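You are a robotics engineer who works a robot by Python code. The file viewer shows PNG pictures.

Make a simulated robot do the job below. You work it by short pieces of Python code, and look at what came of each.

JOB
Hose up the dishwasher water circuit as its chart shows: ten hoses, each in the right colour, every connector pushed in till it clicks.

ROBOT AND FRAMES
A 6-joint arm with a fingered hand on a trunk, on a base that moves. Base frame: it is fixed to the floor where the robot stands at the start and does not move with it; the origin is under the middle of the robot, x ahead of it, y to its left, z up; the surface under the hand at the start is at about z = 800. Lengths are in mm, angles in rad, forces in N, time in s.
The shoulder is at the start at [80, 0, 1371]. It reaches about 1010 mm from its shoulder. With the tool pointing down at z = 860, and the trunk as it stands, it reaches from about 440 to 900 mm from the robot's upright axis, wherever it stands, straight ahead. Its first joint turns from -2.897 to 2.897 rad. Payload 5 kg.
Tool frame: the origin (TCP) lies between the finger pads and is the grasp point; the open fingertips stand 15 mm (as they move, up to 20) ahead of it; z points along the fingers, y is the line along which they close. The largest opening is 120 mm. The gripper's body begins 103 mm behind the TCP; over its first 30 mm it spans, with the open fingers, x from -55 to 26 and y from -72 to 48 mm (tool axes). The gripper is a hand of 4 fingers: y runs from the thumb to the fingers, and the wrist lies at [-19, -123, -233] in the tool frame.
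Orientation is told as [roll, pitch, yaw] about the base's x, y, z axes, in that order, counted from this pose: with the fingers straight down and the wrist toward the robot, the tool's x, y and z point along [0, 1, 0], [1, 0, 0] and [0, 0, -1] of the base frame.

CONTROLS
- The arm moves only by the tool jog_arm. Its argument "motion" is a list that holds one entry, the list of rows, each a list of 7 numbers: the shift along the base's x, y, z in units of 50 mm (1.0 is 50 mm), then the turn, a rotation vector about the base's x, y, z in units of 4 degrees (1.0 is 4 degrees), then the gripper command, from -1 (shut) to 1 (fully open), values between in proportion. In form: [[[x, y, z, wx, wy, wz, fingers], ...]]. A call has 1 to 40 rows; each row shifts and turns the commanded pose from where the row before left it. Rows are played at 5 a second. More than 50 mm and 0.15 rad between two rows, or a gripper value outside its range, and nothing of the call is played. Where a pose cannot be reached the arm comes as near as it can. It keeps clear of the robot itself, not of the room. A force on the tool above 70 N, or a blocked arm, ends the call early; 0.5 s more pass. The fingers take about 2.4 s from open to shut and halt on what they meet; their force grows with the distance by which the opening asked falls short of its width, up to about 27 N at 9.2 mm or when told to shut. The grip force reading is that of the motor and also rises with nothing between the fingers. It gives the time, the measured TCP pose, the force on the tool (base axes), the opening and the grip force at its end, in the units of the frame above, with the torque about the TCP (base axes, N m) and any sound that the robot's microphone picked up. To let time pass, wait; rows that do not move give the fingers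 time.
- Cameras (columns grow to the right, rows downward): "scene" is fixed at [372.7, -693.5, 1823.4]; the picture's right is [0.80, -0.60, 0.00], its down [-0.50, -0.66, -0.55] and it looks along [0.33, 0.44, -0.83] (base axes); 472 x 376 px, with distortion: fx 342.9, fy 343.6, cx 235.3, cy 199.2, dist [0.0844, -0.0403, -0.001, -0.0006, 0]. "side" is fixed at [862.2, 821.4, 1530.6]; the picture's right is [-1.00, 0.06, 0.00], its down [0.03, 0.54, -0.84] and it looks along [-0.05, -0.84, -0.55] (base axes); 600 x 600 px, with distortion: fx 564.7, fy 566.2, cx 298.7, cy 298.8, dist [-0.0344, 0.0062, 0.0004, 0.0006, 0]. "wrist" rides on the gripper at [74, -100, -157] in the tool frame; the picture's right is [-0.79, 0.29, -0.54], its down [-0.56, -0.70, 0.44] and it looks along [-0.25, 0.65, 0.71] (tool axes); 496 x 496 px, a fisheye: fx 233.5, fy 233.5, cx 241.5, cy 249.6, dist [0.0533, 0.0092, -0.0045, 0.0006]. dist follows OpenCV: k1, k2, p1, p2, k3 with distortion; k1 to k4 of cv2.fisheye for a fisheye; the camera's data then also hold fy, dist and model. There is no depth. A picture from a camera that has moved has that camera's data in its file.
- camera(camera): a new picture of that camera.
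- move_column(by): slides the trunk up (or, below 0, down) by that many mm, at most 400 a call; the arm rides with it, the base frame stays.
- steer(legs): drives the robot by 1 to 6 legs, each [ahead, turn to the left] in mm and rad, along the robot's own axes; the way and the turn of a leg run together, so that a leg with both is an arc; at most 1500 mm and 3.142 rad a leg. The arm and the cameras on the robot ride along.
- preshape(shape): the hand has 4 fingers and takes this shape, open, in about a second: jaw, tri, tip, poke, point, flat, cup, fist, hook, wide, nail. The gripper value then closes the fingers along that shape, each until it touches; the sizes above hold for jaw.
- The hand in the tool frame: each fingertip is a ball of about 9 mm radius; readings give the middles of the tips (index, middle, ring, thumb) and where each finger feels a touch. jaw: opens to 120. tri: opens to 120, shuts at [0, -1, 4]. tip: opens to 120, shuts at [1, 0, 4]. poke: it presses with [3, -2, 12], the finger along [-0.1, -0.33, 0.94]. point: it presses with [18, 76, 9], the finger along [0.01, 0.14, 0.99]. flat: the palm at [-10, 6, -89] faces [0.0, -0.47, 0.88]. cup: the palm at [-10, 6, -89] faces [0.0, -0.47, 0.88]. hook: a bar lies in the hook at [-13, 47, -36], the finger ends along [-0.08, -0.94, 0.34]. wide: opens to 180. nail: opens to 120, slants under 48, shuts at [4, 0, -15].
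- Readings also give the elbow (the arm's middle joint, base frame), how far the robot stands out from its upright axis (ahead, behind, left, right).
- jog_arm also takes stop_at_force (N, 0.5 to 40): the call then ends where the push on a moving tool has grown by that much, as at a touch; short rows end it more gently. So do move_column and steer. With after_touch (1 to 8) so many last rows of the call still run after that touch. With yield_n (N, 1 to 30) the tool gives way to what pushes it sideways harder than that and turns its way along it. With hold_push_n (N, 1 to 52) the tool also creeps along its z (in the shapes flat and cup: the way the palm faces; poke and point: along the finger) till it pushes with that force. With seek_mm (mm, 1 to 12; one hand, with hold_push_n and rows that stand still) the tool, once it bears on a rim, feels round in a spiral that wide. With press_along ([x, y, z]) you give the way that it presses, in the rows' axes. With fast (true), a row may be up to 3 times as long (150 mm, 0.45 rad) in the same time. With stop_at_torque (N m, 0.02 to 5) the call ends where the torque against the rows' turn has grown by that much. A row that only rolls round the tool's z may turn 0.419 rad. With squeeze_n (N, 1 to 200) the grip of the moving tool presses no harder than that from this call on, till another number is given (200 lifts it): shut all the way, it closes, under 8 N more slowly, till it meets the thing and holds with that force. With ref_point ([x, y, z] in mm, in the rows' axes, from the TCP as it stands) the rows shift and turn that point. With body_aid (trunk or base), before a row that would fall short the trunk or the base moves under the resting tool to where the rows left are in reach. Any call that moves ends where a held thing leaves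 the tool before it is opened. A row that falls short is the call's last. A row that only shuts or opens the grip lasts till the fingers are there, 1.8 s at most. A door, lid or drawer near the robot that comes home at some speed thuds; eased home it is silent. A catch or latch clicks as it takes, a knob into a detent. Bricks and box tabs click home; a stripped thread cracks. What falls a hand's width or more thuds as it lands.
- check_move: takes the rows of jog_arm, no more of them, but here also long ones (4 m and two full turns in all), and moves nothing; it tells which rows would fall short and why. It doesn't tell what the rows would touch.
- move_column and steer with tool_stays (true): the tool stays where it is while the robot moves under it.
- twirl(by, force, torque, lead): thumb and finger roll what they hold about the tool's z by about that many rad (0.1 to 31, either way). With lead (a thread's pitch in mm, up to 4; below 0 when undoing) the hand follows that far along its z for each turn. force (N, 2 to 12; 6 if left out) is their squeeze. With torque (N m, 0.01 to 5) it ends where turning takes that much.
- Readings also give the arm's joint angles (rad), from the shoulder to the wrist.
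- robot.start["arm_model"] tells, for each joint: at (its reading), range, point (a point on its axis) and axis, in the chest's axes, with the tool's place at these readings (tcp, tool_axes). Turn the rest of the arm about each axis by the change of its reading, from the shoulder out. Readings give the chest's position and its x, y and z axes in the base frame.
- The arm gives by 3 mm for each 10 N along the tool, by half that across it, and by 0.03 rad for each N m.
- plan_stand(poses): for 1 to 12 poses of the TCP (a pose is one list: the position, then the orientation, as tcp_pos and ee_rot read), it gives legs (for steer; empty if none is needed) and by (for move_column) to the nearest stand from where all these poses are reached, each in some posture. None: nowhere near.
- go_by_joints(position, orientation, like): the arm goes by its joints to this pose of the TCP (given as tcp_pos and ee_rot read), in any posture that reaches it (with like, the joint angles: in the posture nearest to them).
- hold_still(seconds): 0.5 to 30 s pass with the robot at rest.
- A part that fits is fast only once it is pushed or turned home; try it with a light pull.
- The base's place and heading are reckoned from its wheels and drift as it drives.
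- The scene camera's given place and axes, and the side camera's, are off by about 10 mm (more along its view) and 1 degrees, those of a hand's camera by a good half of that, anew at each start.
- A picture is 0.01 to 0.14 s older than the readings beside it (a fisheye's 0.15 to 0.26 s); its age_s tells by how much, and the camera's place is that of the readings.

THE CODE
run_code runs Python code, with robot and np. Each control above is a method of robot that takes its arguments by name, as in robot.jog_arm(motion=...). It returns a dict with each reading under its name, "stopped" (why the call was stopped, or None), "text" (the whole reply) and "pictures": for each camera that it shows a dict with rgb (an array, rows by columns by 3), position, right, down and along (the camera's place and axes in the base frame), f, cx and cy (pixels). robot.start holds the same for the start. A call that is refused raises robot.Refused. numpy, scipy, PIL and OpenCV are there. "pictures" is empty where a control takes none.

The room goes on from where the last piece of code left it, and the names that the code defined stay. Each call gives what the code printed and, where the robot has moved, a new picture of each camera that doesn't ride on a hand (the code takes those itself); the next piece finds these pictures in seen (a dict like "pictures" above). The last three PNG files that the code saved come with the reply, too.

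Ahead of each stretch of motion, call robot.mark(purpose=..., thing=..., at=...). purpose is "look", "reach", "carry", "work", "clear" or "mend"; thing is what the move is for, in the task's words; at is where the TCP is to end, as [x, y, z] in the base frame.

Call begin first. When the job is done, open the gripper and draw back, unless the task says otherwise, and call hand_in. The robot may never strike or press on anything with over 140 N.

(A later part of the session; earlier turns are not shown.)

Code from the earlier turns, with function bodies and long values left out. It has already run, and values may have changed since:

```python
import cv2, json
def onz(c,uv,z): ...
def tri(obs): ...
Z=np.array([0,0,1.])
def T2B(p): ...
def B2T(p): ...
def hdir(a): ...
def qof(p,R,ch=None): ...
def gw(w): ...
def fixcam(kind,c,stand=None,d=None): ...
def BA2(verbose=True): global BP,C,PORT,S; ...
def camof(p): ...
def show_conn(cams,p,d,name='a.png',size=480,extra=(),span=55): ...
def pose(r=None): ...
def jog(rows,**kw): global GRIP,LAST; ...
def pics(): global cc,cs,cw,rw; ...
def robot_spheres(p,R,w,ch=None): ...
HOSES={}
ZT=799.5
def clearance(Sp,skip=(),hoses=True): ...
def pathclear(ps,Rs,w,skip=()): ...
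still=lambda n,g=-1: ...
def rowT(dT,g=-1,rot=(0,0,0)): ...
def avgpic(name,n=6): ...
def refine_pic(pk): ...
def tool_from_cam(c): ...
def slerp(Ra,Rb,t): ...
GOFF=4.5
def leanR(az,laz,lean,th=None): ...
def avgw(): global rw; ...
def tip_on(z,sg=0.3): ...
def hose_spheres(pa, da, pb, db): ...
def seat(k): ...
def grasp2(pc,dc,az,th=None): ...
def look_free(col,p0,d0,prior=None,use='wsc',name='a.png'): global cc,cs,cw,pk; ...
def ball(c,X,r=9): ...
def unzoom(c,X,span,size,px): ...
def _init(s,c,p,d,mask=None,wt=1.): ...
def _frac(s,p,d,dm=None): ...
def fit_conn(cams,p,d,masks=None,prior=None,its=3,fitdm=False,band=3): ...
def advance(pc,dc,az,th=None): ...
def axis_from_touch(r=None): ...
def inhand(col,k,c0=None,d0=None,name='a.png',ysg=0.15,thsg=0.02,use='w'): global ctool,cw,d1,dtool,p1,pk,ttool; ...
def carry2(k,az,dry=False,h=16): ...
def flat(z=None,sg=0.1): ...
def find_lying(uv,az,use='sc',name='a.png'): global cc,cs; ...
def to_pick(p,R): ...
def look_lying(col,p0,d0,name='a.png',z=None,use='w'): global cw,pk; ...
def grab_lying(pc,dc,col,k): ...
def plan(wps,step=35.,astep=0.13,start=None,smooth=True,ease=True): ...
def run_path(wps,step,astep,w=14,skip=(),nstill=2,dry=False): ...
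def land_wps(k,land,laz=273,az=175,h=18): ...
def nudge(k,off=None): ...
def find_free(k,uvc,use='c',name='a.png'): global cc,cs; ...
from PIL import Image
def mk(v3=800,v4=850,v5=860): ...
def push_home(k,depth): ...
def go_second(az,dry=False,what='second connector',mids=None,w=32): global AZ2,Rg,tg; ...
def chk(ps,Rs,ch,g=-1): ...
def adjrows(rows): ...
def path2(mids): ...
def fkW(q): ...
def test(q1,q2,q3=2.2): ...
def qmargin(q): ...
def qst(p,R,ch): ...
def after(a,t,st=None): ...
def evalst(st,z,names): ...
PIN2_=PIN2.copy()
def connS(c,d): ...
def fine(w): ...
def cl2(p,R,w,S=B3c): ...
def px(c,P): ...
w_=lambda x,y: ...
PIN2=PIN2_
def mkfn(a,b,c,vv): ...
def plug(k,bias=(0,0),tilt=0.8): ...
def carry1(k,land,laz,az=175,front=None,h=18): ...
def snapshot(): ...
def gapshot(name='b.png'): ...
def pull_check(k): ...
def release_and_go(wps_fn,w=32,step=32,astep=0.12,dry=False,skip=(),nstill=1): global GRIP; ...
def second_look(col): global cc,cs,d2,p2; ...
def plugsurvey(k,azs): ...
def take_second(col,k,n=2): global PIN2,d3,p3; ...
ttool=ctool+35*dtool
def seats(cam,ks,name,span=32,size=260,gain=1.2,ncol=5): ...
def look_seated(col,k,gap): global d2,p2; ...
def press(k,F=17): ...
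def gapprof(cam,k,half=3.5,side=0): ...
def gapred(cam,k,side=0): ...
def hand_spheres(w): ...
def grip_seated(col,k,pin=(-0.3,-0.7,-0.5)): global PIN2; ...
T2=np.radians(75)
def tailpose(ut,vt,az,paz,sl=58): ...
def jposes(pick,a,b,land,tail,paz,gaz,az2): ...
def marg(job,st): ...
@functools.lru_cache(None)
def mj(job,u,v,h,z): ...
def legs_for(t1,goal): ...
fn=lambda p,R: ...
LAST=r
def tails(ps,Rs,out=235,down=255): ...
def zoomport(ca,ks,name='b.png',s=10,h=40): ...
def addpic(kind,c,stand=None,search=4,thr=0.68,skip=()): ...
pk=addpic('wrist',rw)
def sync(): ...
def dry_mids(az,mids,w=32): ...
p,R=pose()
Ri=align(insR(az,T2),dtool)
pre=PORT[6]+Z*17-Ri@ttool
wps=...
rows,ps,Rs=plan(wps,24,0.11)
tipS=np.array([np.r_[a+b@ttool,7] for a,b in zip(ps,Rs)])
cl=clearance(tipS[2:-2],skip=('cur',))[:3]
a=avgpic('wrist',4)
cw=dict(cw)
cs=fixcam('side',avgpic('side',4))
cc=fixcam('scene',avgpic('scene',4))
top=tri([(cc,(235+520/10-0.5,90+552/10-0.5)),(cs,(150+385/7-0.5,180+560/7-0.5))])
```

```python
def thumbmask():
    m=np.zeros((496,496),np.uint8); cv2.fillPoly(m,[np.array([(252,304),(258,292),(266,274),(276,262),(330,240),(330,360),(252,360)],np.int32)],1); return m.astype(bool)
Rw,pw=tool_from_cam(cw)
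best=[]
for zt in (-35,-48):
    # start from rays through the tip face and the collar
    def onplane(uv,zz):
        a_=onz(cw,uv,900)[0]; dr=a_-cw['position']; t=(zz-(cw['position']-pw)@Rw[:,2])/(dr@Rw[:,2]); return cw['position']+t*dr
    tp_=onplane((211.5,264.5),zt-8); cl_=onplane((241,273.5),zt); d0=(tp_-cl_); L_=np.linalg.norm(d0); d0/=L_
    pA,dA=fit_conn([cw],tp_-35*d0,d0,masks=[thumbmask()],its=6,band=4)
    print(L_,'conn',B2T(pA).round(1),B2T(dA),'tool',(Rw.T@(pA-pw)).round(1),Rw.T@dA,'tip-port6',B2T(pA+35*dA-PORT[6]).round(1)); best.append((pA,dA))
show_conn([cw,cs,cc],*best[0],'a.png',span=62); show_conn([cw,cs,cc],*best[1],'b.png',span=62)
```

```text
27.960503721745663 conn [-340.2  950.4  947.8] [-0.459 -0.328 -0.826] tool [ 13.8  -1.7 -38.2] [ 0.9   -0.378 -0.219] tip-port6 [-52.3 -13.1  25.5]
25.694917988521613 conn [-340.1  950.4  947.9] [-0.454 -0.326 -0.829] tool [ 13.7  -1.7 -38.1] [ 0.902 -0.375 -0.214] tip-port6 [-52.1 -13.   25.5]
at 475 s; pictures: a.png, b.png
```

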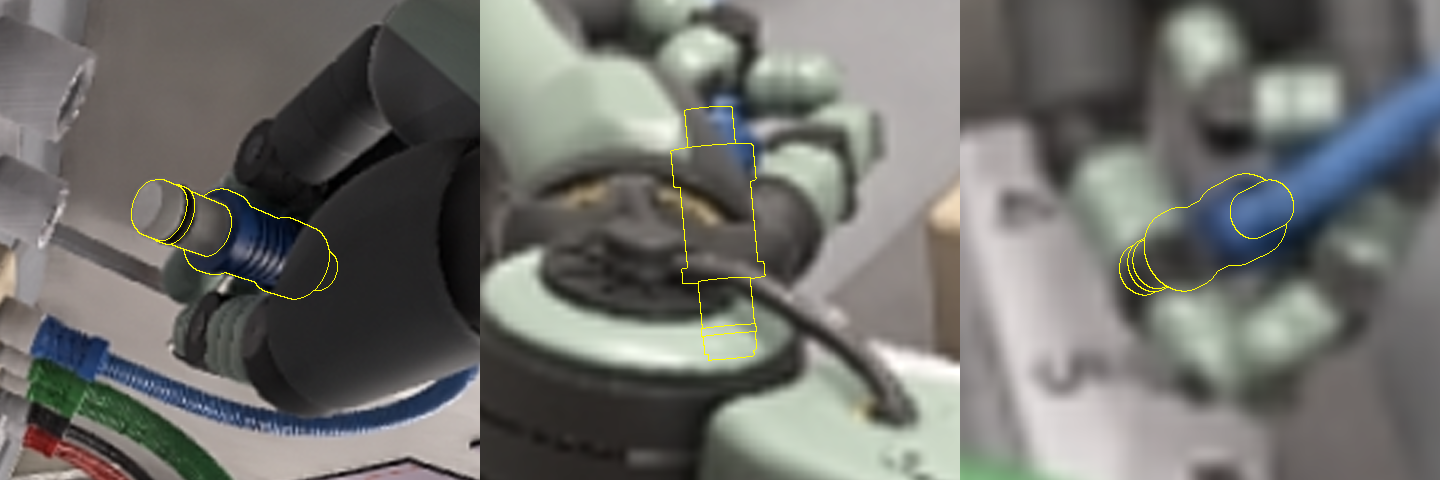

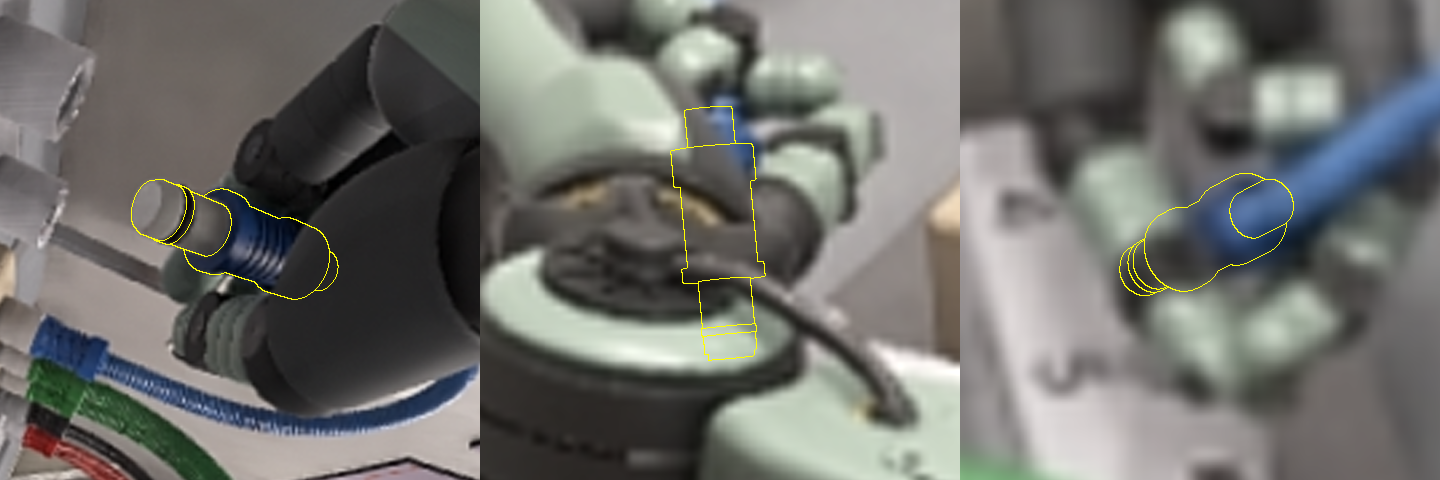

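```python
print(PIN2,GOFF,T2)
def hyp(u,v,zs):
    h=T2B([u,v,0])-PORT[9]; h[2]=0; D=np.linalg.norm(h); h/=D; sl=np.radians(np.clip(68-(D-240)*0.37-(zs-ZT)*0.15,25,85)); d=h*np.cos(sl)-Z*np.sin(sl)
    return T2B([u,v,zs+35*np.sin(sl)+6*np.cos(sl)]),d,D
for u,v,zs in [(-385,850,809.5),(-385,830,809.5),(-395,830,809.5),(-385,810,809.5),(-395,810,809.5),(-385,790,809.5),(-395,790,809.5),(-385,765,799.5),(-375,745,799.5),(-360,730,799.5)]:
    pc,dc,D=hyp(u,v,zs); o_=[]
    for az in (190,205,220,235,250,265):
        for th in (75,65):
            t_,R_,_=grasp2(pc,dc,az,np.radians(th)); c_=clearance(robot_spheres(t_,R_,30),skip=('cur',))[0]; o_.append((c_[0],az,th,c_[1],round(qmargin(qof(t_,R_)),2)))
    o_.sort(reverse=True); print(u,v,round(D),[x for x in o_ if x[2]==75][:2],[x for x in o_ if x[2]==65][:1])
```

```text
[-0.3 -0.7 -1.6] 4.5 1.3089969389957472
-385 850 234 [(10.6, 205, 75, 'blk4', np.float64(0.46)), (9.4, 220, 75, 'blk7', np.float64(0.39))] [(9.9, 220, 65, 'blk7', np.float64(0.45))]
-385 830 244 [(13.2, 205, 75, 'blk7', np.float64(0.44)), (12.4, 190, 75, 'board', np.float64(0.55))] [(13.8, 205, 65, 'blk7', np.float64(0.49))]
-395 830 253 [(14.5, 205, 75, 'board', np.float64(0.45)), (11.6, 190, 75, 'board', np.float64(0.57))] [(15.3, 220, 65, 'blk2', np.float64(0.45))]
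-385 810 254 [(12.3, 205, 75, 'blk2', np.float64(0.42)), (10.5, 190, 75, 'board', np.float64(0.53))] [(13.7, 205, 65, 'blk7', np.float64(0.49))]
-395 810 263 [(9.5, 190, 75, 'blk2', np.float64(0.55)), (7.2, 220, 75, 'blk2', np.float64(0.37))] [(10.4, 205, 65, 'blk2', np.float64(0.5))]
-385 790 266 [(11.4, 205, 75, 'board', np.float64(0.42)), (9.2, 220, 75, 'blk7', np.float64(0.35))] [(12.1, 205, 65, 'board', np.float64(0.49))]
-395 790 274 [(7.1, 220, 75, 'blk2', np.float64(0.36)), (6.8, 250, 75, 'blk7', np.float64(0.38))] [(9.0, 205, 65, 'blk2', np.float64(0.5))]
-385 765 282 [(6.7, 235, 75, 'board', np.float64(0.32)), (5.0, 250, 75, 'board', np.float64(0.36))] [(7.6, 235, 65, 'board', np.float64(0.42))]
-375 745 289 [(9.2, 250, 75, 'board', np.float64(0.36)), (5.0, 235, 75, 'board', np.float64(0.33))] [(10.0, 250, 65, 'board', np.float64(0.46))]
-360 730 290 [(13.2, 250, 75, 'board', np.float64(0.37)), (12.1, 265, 75, 'table', np.float64(0.44))] [(14.8, 250, 65, 'table', np.float64(0.43))]
at 475 s; pictures: none, as the robot has not moved
```

```python
rt=np.array([-33,18,-27.]); p,R=pose(); rg=B2T(p+R@rt-PORT[9]); print(B2T(p+R@rt),np.hypot(*rg[:2]),np.degrees(np.arctan2(rg[1],rg[0])))
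def ringwp(D,a,z,haz,lean):
    R_=leanR(haz,a+180,lean,T2); X=PORT[9]+hdir(a)*D; X[2]=z; return (X-R_@rt,R_,-1)
wps=[ringwp(152,196,990,194,0),ringwp(178,204,975,202,9),ringwp(203,207,938,205,18)]
rows,ps,Rs=plan(wps,16,0.08); run_path(wps,16,0.08,skip=('cur',),dry=True)
for x,y in zip(ps,Rs): print(B2T(x).round(),B2T(x+y@rt).round(),clearance(robot_spheres(x,y,0),skip=('cur',))[:2])
```

```text
[-316.293  966.888  990.68 ] 142.99151434039038 174.16035084333566
11 rows; qmin [ 0.76  0.19  1.11 -1.26 -1.03 -0.86] qmax [ 0.9   0.61  1.81 -0.34 -0.82 -0.13] max dq 0.16
[(22.6, 'port7', 'sph20', 'row10'), (32.5, 'port3', 'sph52', 'row1'), (37.0, 'blk4', 'sph56', 'row10'), (37.2, 'port6', 'sph0', 'row1')]
every row is in reach 13
[-299.  941.  952.] [-317.  959.  991.] [(35.7, 'port3', 52), (37.2, 'port6', 0)]
[-299.  929.  952.] [-318.  945.  991.] [(32.5, 'port3', 52), (37.3, 'port6', 0)]
[-299.  916.  951.] [-319.  932.  990.] [(35.6, 'port3', 52), (38.6, 'port6', 56)]
[-299.  904.  951.] [-320.  918.  990.] [(41.2, 'port6', 56), (47.5, 'port5', 6)]
[-300.  892.  950.] [-320.  906.  990.] [(46.6, 'port6', 56), (52.4, 'port5', 6)]
[-307.  880.  945.] [-326.  893.  985.] [(52.4, 'port6', 56), (54.8, 'port5', 56)]
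[-317.  870.  936.] [-335.  882.  977.] [(52.1, 'blk4', 56), (56.0, 'port5', 56)]
[-325.  861.  927.] [-341.  874.  969.] [(49.1, 'blk4', 56), (58.8, 'port7', 21)]
[-332.  854.  916.] [-347.  868.  958.] [(45.6, 'port7', 20), (45.9, 'blk4', 56)]
[-340.  848.  902.] [-352.  862.  945.] [(31.8, 'port7', 20), (41.9, 'blk7', 0)]
[-343.  845.  896.] [-355.  860.  938.] [(26.1, 'port7', 20), (35.0, 'blk7', 0)]
at 475 s; pictures: scene, side
```

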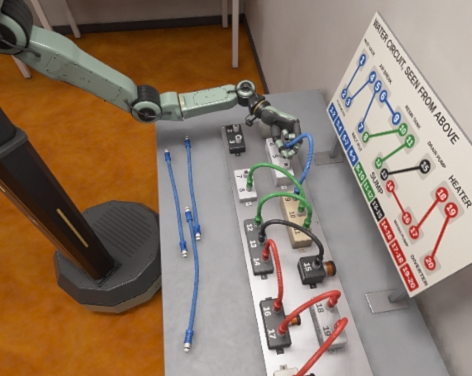

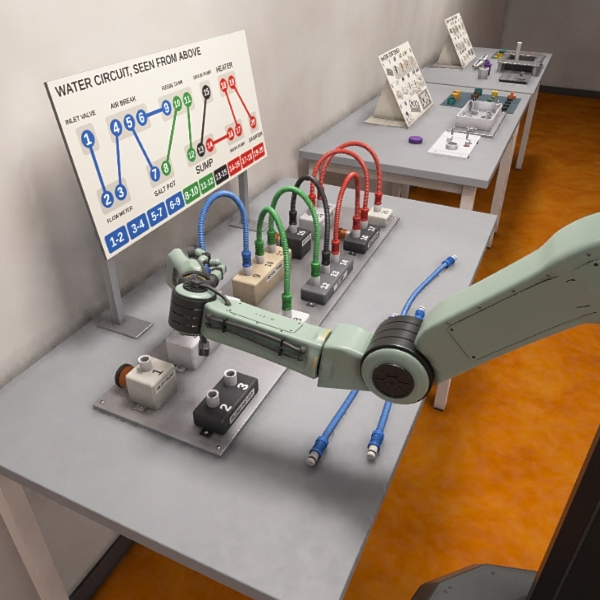

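```python
wps=[ringwp(152,195,990,193,0),ringwp(176,201,976,200,8)]
robot.mark(purpose='mend',thing='slipped blue connector: set it down to grip anew',at=ringwp(203,206,938,205,18)[0].tolist())
r=run_path(wps,16,0.08,skip=('cur',))
def views(sbox=(150,180,330,360),cbox=(200,90,335,225)):
    global cw,cs,cc,rw
    pics(); Image.fromarray(np.clip(cw['rgb']*1.2,0,255).astype(np.uint8)).resize((992,992),Image.BICUBIC).save('a.png')
    A=Image.fromarray(np.clip(avgpic('side',3)['rgb'],0,255).astype(np.uint8)).crop(sbox).resize((900,900),Image.BICUBIC)
    B=Image.fromarray(np.clip(avgpic('scene',3)['rgb'],0,255).astype(np.uint8)).crop(cbox).resize((900,900),Image.BICUBIC)
    Image.fromarray(np.concatenate([np.array(A),np.array(B)],1)).save('b.png')
views()
```

```text
8 rows; qmin [ 0.76  0.27  1.1  -1.26 -1.03 -0.74] qmax [ 0.86  0.61  1.71 -0.61 -0.83 -0.12] max dq 0.14
[(32.4, 'port3', 'sph52', 'row1'), (37.2, 'port6', 'sph0', 'row1'), (43.6, 'port5', 'sph56', 'row7'), (45.6, 'blk4', 'sph0', 'row7')]
every row is in reach 10
t 477.7 tcp(T) [-322.1  877.6  936. ] F(T) [-0.2 -0.  -0.7] M(T) [0.   0.01 0.  ] w 0.0 gf 21.7 tips [13.4, 3.0, 5.1] [0.6, -4.1, 4.3] stopped None
   | mean force: [-0.36, -0.03, 0.19]
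   | touch: [[10.5, 10.2, -33.3], -, -, [2.9, -8.5, -31.7]]
   | joints allow a turn about the tool's z of: [2.269, -2.618]
   err(T) [-1.2  1.2  0.9]
at 478 s; pictures: scene, side, a.png, b.png
```

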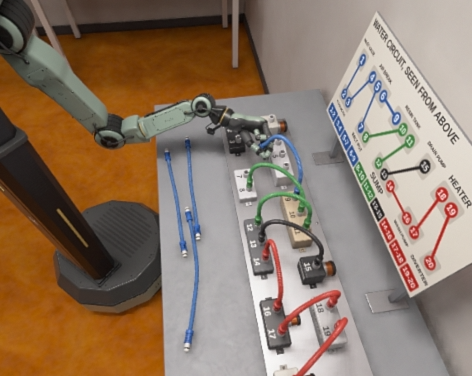

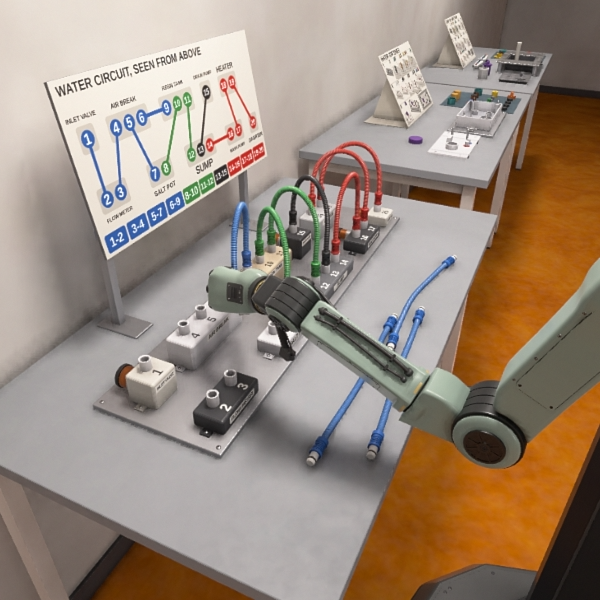

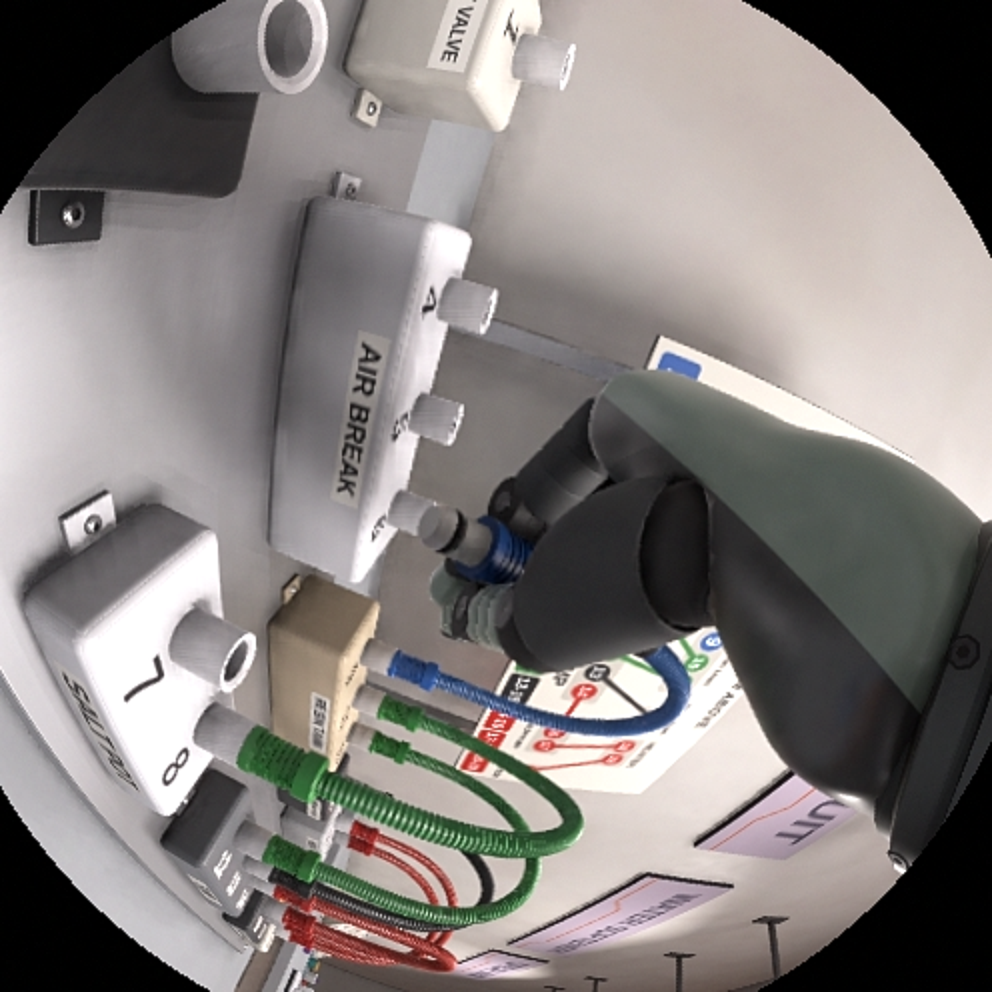

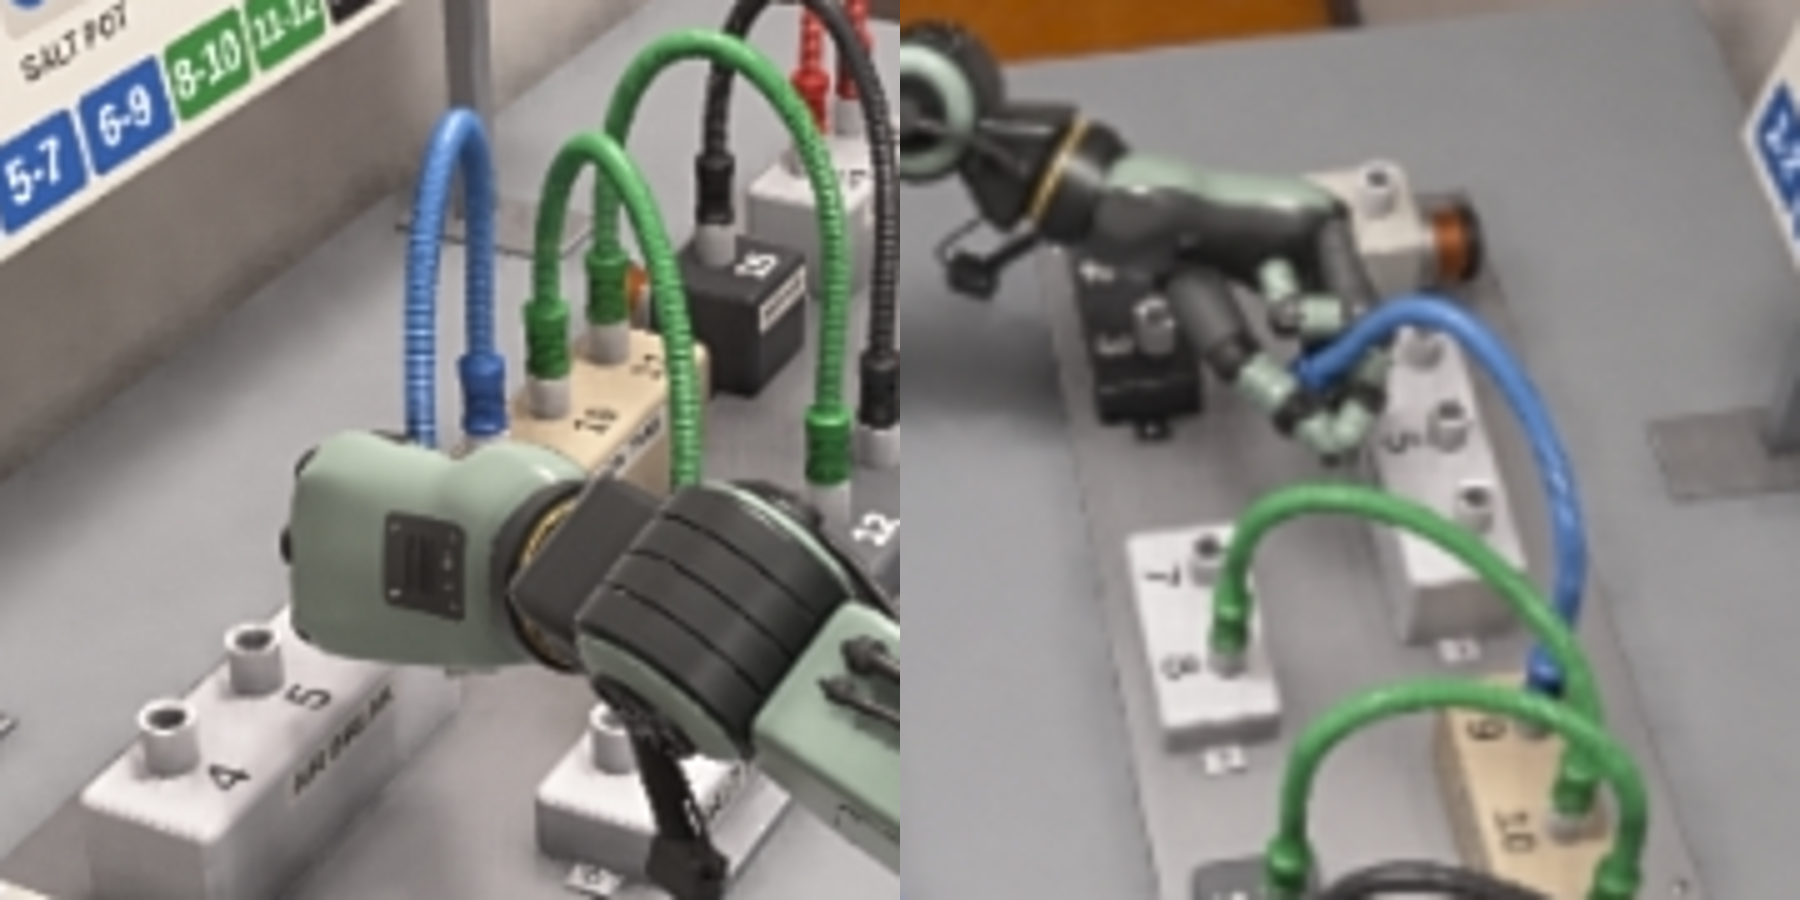

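```python
sync(); pics(); pk=addpic('wrist',rw,thr=0.62); refine_pic(pk); cw=camof(pk); Rw,pw=tool_from_cam(cw); print(pk['obs'].keys())
def thumbmask():
    m=np.zeros((496,496),np.uint8); cv2.fillPoly(m,[np.array([(250,304),(257,290),(264,274),(276,260),(330,240),(330,360),(250,360)],np.int32)],1); return m.astype(bool)
tp_=onplane((216.5,261.5),-52); cl_=onplane((243,274.5),-40); d0=(tp_-cl_); d0/=np.linalg.norm(d0)
pA,dA=fit_conn([cw],tp_-35*d0,d0,masks=[thumbmask()],its=6,band=4); cT=Rw.T@(pA-pw); dT=Rw.T@dA
print('conn',B2T(pA).round(1),B2T(dA),'tool',cT.round(1),dT,'tip',B2T(pA+35*dA).round(1)); show_conn([cw,cs,cc],pA,dA,'a.png',span=62)
for haz in (195,205,215):
  for lean in (8,16,24,32):
    R_=leanR(haz,haz+180,lean,T2); d_=R_@dT; tip=T2B([-397,826,815]); p_=tip-R_@(cT+35*dT); dd=B2T(d_)
    print(haz,lean,'slope',round(np.degrees(np.arcsin(-dd[2]))),'az',round(np.degrees(np.arctan2(dd[1],dd[0]))%360),B2T(p_).round(),clearance(robot_spheres(p_,R_,2),skip=('cur',))[:2],clearance(robot_spheres(p_,R_,30),skip=('cur',))[:2])
```

```text
sync [-0.5 -2.7 -1.7]
dict_keys([1, 4, 5, 7])
conn [-358.2  863.1  939. ] [-0.407 -0.509 -0.758] tool [ 11.8  -1.7 -39.5] [ 0.917 -0.331 -0.224] tip [-372.5  845.2  912.5]
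195 8 slope 49 az 225 [-342.  855.  837.] [(-8.9, 'blk7', 23), (3.4, 'port3', 47)] [(-10.0, 'blk7', 23), (3.4, 'port3', 47)]
195 16 slope 42 az 221 [-339.  855.  828.] [(-10.0, 'blk7', 23), (-2.7, 'board', 0)] [(-10.0, 'blk7', 23), (-2.7, 'board', 0)]
195 24 slope 35 az 219 [-338.  856.  819.] [(-10.3, 'board', 0), (-10.0, 'blk7', 23)] [(-11.3, 'blk7', 24), (-10.3, 'board', 0)]
195 32 slope 27 az 217 [-338.  855.  810.] [(-11.3, 'blk7', 24), (-11.0, 'board', 2)] [(-11.3, 'blk7', 24), (-11.0, 'board', 2)]
205 8 slope 49 az 235 [-348.  864.  837.] [(-5.0, 'blk7', 23), (6.0, 'board', 0)] [(-10.0, 'blk7', 23), (0.5, 'blk4', 55)]
205 16 slope 42 az 231 [-345.  865.  828.] [(-6.7, 'blk7', 24), (-2.7, 'board', 0)] [(-11.3, 'blk7', 24), (-2.7, 'board', 0)]
205 24 slope 35 az 229 [-344.  865.  819.] [(-10.3, 'board', 0), (-9.5, 'blk7', 24)] [(-11.3, 'blk7', 24), (-10.3, 'board', 0)]
205 32 slope 27 az 227 [-344.  865.  810.] [(-11.3, 'blk7', 24), (-11.0, 'board', 2)] [(-12.7, 'blk7', 25), (-11.0, 'board', 2)]
215 8 slope 49 az 245 [-355.  872.  837.] [(-1.5, 'blk7', 24), (5.1, 'blk2', 45)] [(-9.2, 'blk7', 23), (-2.9, 'blk4', 55)]
215 16 slope 42 az 241 [-353.  873.  828.] [(-4.3, 'blk7', 24), (-2.7, 'board', 0)] [(-11.3, 'blk7', 24), (-5.6, 'blk4', 55)]
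215 24 slope 35 az 239 [-352.  874.  819.] [(-10.3, 'board', 0), (-6.6, 'blk7', 25)] [(-11.4, 'blk7', 25), (-10.3, 'board', 0)]
215 32 slope 27 az 237 [-352.  874.  810.] [(-11.0, 'board', 2), (-9.9, 'table', 0)] [(-12.7, 'blk7', 25), (-11.0, 'board', 2)]
at 478 s; pictures: a.png
```

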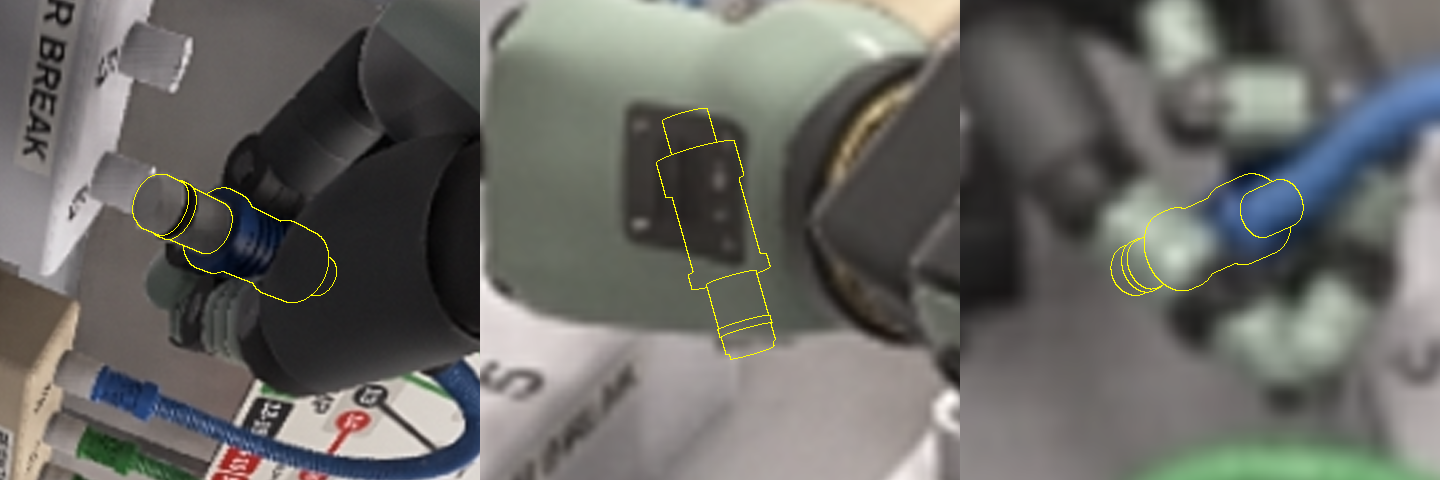

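```python
for haz in (190,200):
  for lean in (6,14):
   for tipu,tipv,tipz in ((-398,835,845),(-402,838,835),(-405,842,828)):
    R_=leanR(haz,haz+180,lean,T2); d_=R_@dT; tip=T2B([tipu,tipv,tipz]); p_=tip-R_@(cT+35*dT); dd=B2T(d_)
    print(haz,lean,tipz,'slope',round(np.degrees(np.arcsin(-dd[2]))),'az',round(np.degrees(np.arctan2(dd[1],dd[0]))%360),B2T(p_).round(),clearance(robot_spheres(p_,R_,2),skip=('cur',))[:2],clearance(robot_spheres(p_,R_,30),skip=('cur',))[:2])
```

```text
190 6 845 slope 51 az 222 [-341.  858.  869.] [(13.7, 'blk4', 6), (18.9, 'blk7', 21)] [(4.1, 'blk4', 56), (8.0, 'port7', 20)]
190 6 835 slope 51 az 222 [-345.  861.  859.] [(10.6, 'blk4', 6), (10.7, 'blk7', 22)] [(-1.7, 'blk4', 55), (5.8, 'blk7', 20)]
190 6 828 slope 51 az 222 [-348.  865.  852.] [(3.9, 'port3', 47), (6.6, 'blk4', 6)] [(-6.3, 'blk4', 55), (0.6, 'blk7', 21)]
190 14 845 slope 44 az 217 [-339.  859.  860.] [(11.6, 'blk7', 21), (12.9, 'blk4', 6)] [(1.2, 'blk4', 55), (5.8, 'port7', 21)]
190 14 835 slope 44 az 217 [-343.  862.  850.] [(4.4, 'blk7', 22), (9.9, 'blk4', 6)] [(-3.1, 'blk4', 55), (-2.0, 'blk7', 20)]
190 14 828 slope 44 az 217 [-346.  866.  843.] [(2.4, 'blk7', 23), (5.5, 'blk4', 16)] [(-7.1, 'blk4', 55), (-5.9, 'blk7', 22)]
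200 6 845 slope 51 az 232 [-346.  868.  869.] [(11.7, 'blk4', 55), (22.0, 'blk7', 23)] [(-0.9, 'blk4', 56), (14.4, 'port7', 22)]
200 6 835 slope 51 az 232 [-350.  871.  859.] [(4.9, 'blk4', 55), (13.1, 'port3', 47)] [(-7.3, 'blk4', 55), (9.2, 'blk7', 22)]
200 6 828 slope 51 az 232 [-353.  875.  852.] [(0.6, 'blk4', 55), (5.5, 'port3', 47)] [(-12.5, 'blk4', 55), (4.6, 'blk7', 22)]
200 14 845 slope 44 az 227 [-344.  869.  860.] [(6.7, 'blk4', 55), (15.8, 'blk7', 23)] [(-4.7, 'blk4', 55), (10.3, 'blk7', 21)]
200 14 835 slope 44 az 227 [-348.  872.  850.] [(2.8, 'blk4', 55), (9.4, 'blk7', 23)] [(-10.3, 'blk4', 55), (2.4, 'blk7', 22)]
200 14 828 slope 44 az 227 [-351.  876.  843.] [(-1.2, 'blk4', 55), (8.0, 'blk7', 24)] [(-12.5, 'blk4', 55), (-1.9, 'blk7', 23)]
at 478 s; pictures: none, as the robot has not moved
```

```python
R_=leanR(197,17,8,T2); p_=T2B([-402,828,848])-R_@(cT+35*dT); print(B2T(p_),clearance(robot_spheres(p_,R_,14),skip=('cur',))[:3],clearance(robot_spheres(p_,R_,30),skip=('cur',))[:3])
p,R=pose(); wps=[((p+p_)/2+Z*8,slerp(R,R_,0.5),-1),(p_,R_,-1)]
rows,ps,Rs=plan(wps,18,0.08); print(pathclear(ps,Rs,2,('cur',)))
robot.mark(purpose='mend',thing='slipped blue connector: set it down to grip anew',at=p_.tolist())
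r=jog(np.r_[rows,[rowT([0,0,0],gw(12))],still(2,gw(12))])
views()
```

```text
[-347.821  858.457  869.921] [(14.6, 'blk4', 55), (17.5, 'port7', 21), (17.9, 'blk7', 20)] [(7.2, 'blk4', 56), (11.3, 'port7', 20), (16.0, 'blk7', 20)]
[(19.6, 'blk4', 'sph56', 'row4'), (19.8, 'blk7', 'sph21', 'row5'), (22.5, 'port7', 'sph22', 'row5'), (25.8, 'port3', 'sph46', 'row5')]
t 480.6 tcp(T) [-348.2  857.   870.2] F(T) [-0.5 -1.  -0.4] M(T) [-0.01  0.02  0.04] w 12.4 gf 0.0 tips [11.1, 15.4, 5.7] [0.0, -15.7, 3.4] stopped None
   | mean force: [-0.18, 0.05, 0.2]
   | joints allow a turn about the tool's z of: [1.745, -2.269]
at 481 s; pictures: scene, side, a.png, b.png
```

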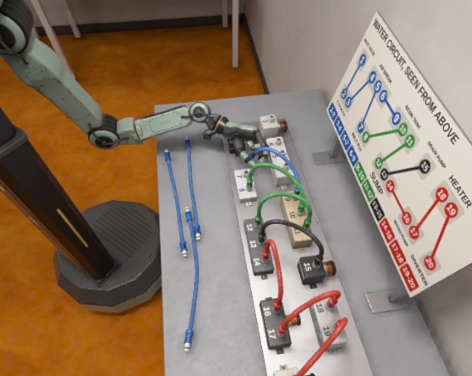

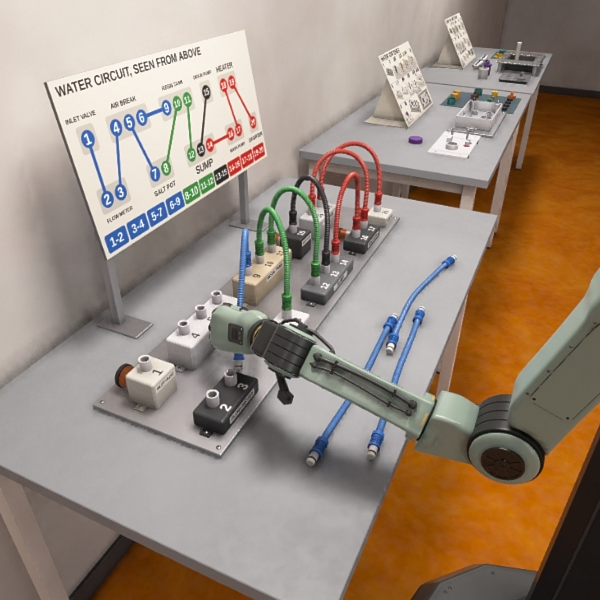

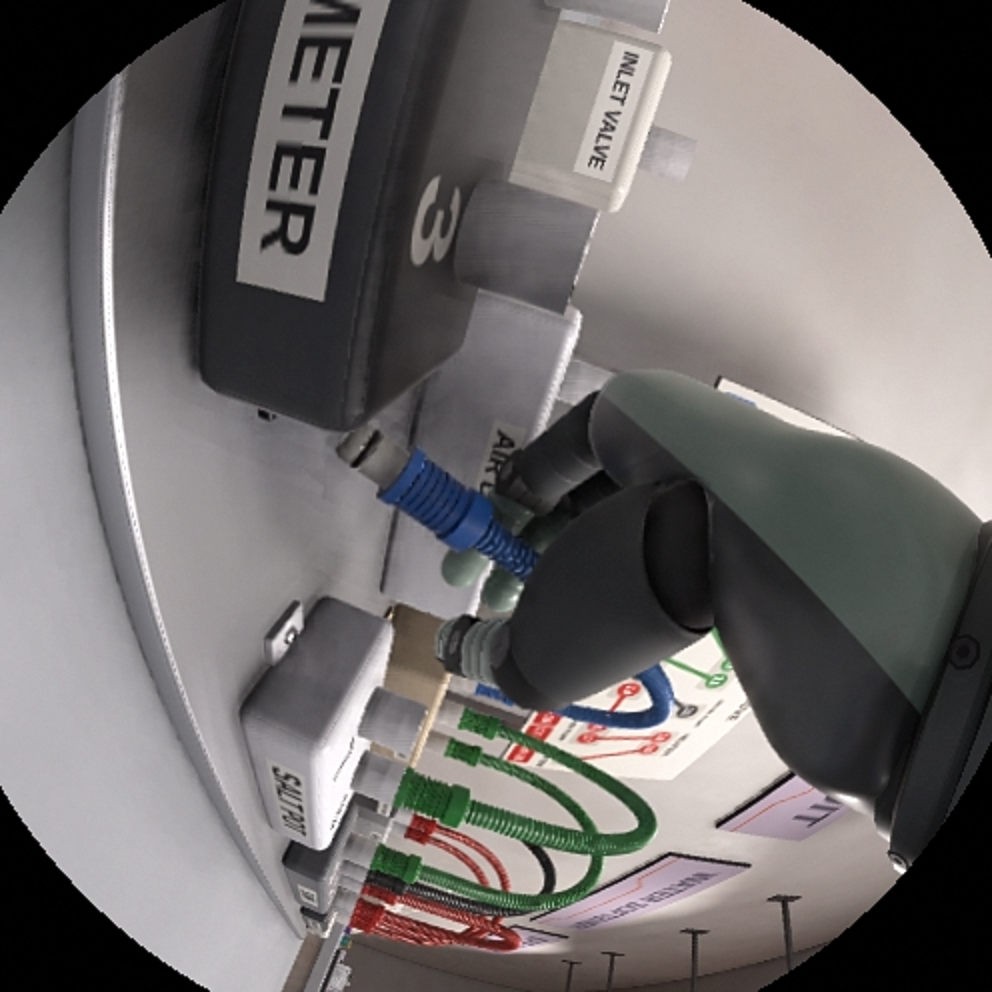

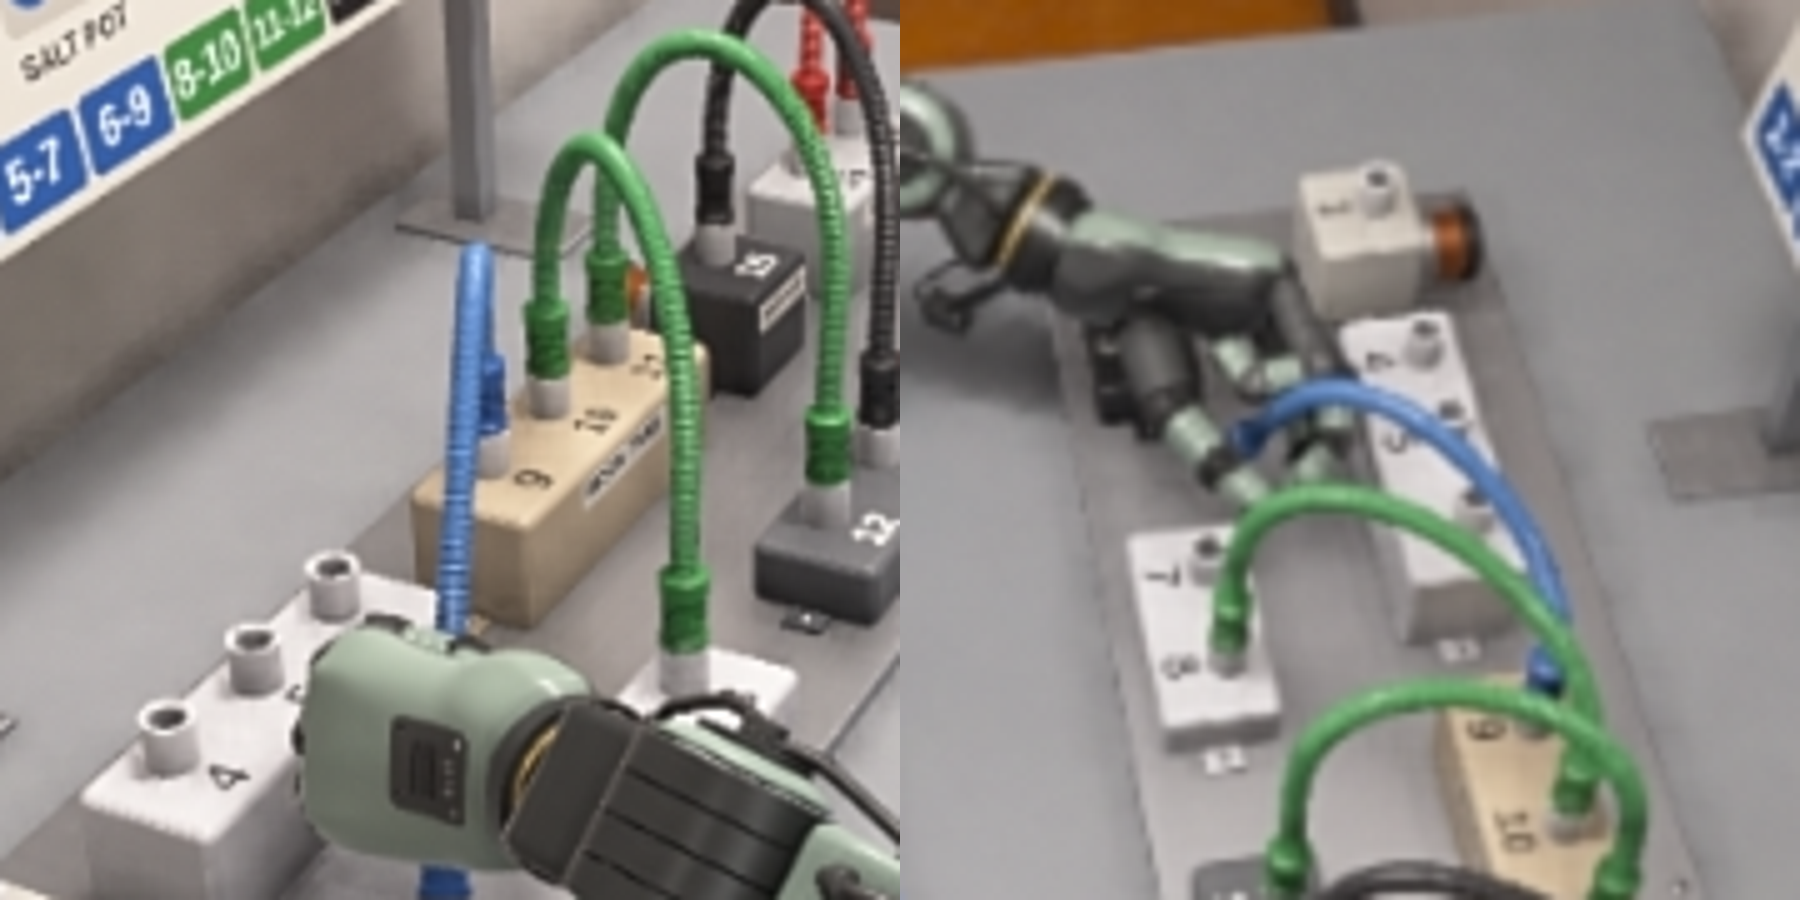

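```python
sync(); pics(); pk=addpic('wrist',rw,thr=0.62); refine_pic(pk); cw=camof(pk); Rw,pw=tool_from_cam(cw); print(pk['obs'].keys())
tp_=onz(cw,(173,222),813)[0]; h=tp_-PORT[9]; h[2]=0; h/=np.linalg.norm(h); d0=h*np.cos(1.15)-Z*np.sin(1.15); print(B2T(tp_))
p2,d2=fit_conn([cw],tp_-35*d0,d0,prior=tip_on(809.5),its=6,band=4)
print('conn',B2T(p2).round(1),B2T(d2),'tool',(Rw.T@(p2-pw)).round(1),Rw.T@d2,'tip',B2T(p2+35*d2).round(1))
HOSES['cur']=hose_spheres(seat(9),-Z,p2,d2); show_conn([cw,cs,cc],p2,d2,'a.png',span=70,extra=[h_[None,:3] for h_ in HOSES['cur'][:37]])
PIN2_old=PIN2_.copy(); PIN2=np.array([-0.3,0.2,3.5])
for az in (185,195,205,215,225):
    t_,R_,_=grasp2(p2,d2,az); print(az,B2T(t_).round(),clearance(robot_spheres(t_,R_,30),skip=('cur',))[:3],qof(t_,R_).round(2))
PIN2=PIN2_
```

```text
sync [-0.6  0.2 -0.3]
dict_keys([1, 3])
[-410.795  837.696  813.   ]
conn [-398.9  844.2  843.4] [-0.443 -0.222 -0.869] tool [ 45.2   3.3 -38. ] [ 0.991 -0.074 -0.107] tip [-414.4  836.5  813. ]
185 [-400.  845.  849.] [(7.9, 'blk4', 57), (14.8, 'board', 0), (24.8, 'table', 0)] [ 0.72  0.38  1.54 -0.62 -1.3  -0.44]
195 [-399.  844.  850.] [(13.2, 'blk4', 55), (16.7, 'board', 0), (26.7, 'table', 0)] [ 0.77  0.29  1.66 -0.47 -1.16 -0.57]
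205 [-399.  844.  850.] [(17.3, 'blk4', 55), (18.8, 'board', 0), (25.5, 'blk2', 4)] [ 0.84  0.21  1.75 -0.27 -1.03 -0.74]
215 [-399.  843.  850.] [(19.9, 'port3', 8), (20.5, 'blk2', 4), (20.8, 'board', 0)] [ 0.92  0.15  1.79 -0.01 -0.91 -0.97]
225 [-399.  843.  849.] [(15.9, 'port3', 7), (16.6, 'blk2', 4), (22.8, 'board', 0)] [ 1.02  0.12  1.79  0.31 -0.84 -1.26]
at 481 s; pictures: a.png
```

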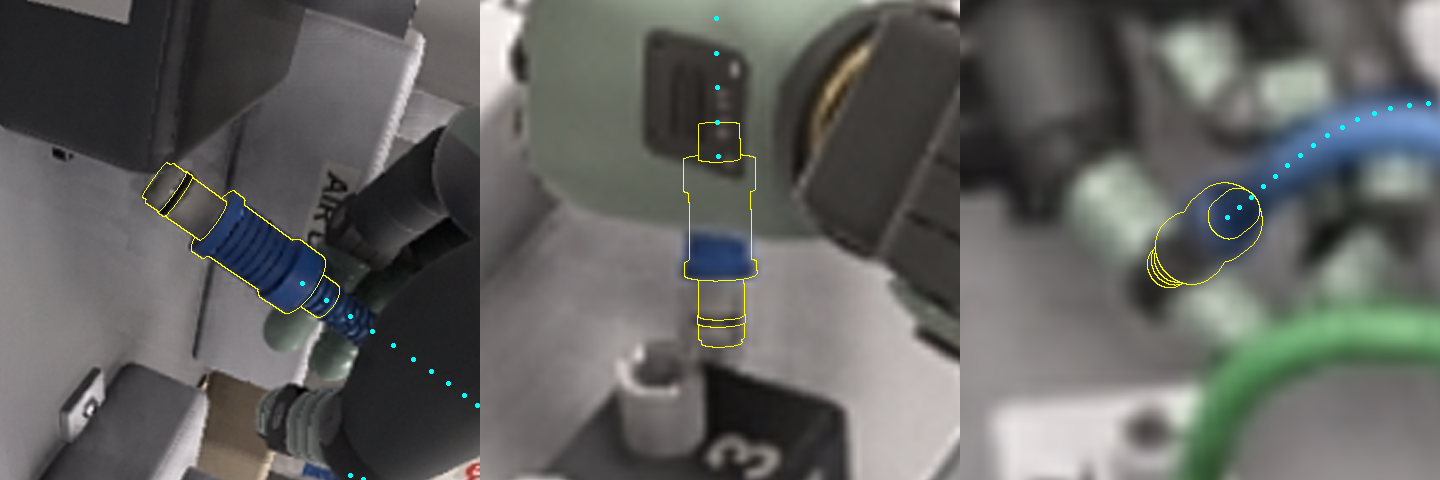

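```python
AZ2=204; PIN2=np.array([-0.3,0.2,4.0]); tg,Rg,_=grasp2(p2,d2,AZ2); PIN2=PIN2_
p,R=pose(); wps=[(p*0.45+tg*0.55+Z*8,slerp(R,Rg,0.55),gw(27)),(tg,Rg,gw(30))]
rows,ps,Rs=plan(wps,16,0.08); print([clearance(robot_spheres(x,y,27))[0] for x,y in zip(ps,Rs)])
robot.mark(purpose='mend',thing='slipped blue connector: grip anew',at=tg.tolist())
r=run_path(wps,16,0.08,w=28,skip=('cur',))
sync(); cc=fixcam('scene',avgpic('scene',2))
p3,d3=look_free('blue',p2,d2,lambda P_,D_:np.r_[tip_on(809.5)(P_,D_),(P_-p2)/2,(D_-d2)/0.03],use='ws',name='c.png')
```

```text
[(3.4, 'cur', 34), (6.3, 'cur', 13), (3.5, 'cur', 1), (-0.4, 'cur', 0), (1.6, 'cur', 0), (1.9, 'cur', 0)]
6 rows; qmin [ 0.79  0.2   1.64 -0.75 -1.04 -0.72] qmax [ 0.83  0.22  1.74 -0.29 -0.84 -0.52] max dq 0.12
[(11.9, 'blk4', 'sph55', 'row0'), (14.4, 'port7', 'sph20', 'row0'), (15.4, 'blk7', 'sph20', 'row1'), (19.0, 'board', 'sph0', 'row5')]
every row is in reach 8
t 482.2 tcp(T) [-401.3  843.5  850.6] F(T) [0.2 0.3 0.3] M(T) [-0.01  0.   -0.02] w 29.4 gf 0.1 tips [10.8, 23.5, 5.4] [0.2, -25.5, 2.5] stopped None
   | mean force: [-0.01, -0.03, -0.34]
   | joints allow a turn about the tool's z of: [2.793, -2.793]
   err(T) [-1.7 -0.4  0.7]
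sync [-1.5 -0.  -1.2]
ports [1, 2] conn [-399.1  845.1  842.1] [-0.439 -0.218 -0.871] in tool [4.7 0.9 6.1] [0.964 0.003 0.265] vis-read [0.9 1.9 0.3]
at 482 s; pictures: scene, side, c.png
```

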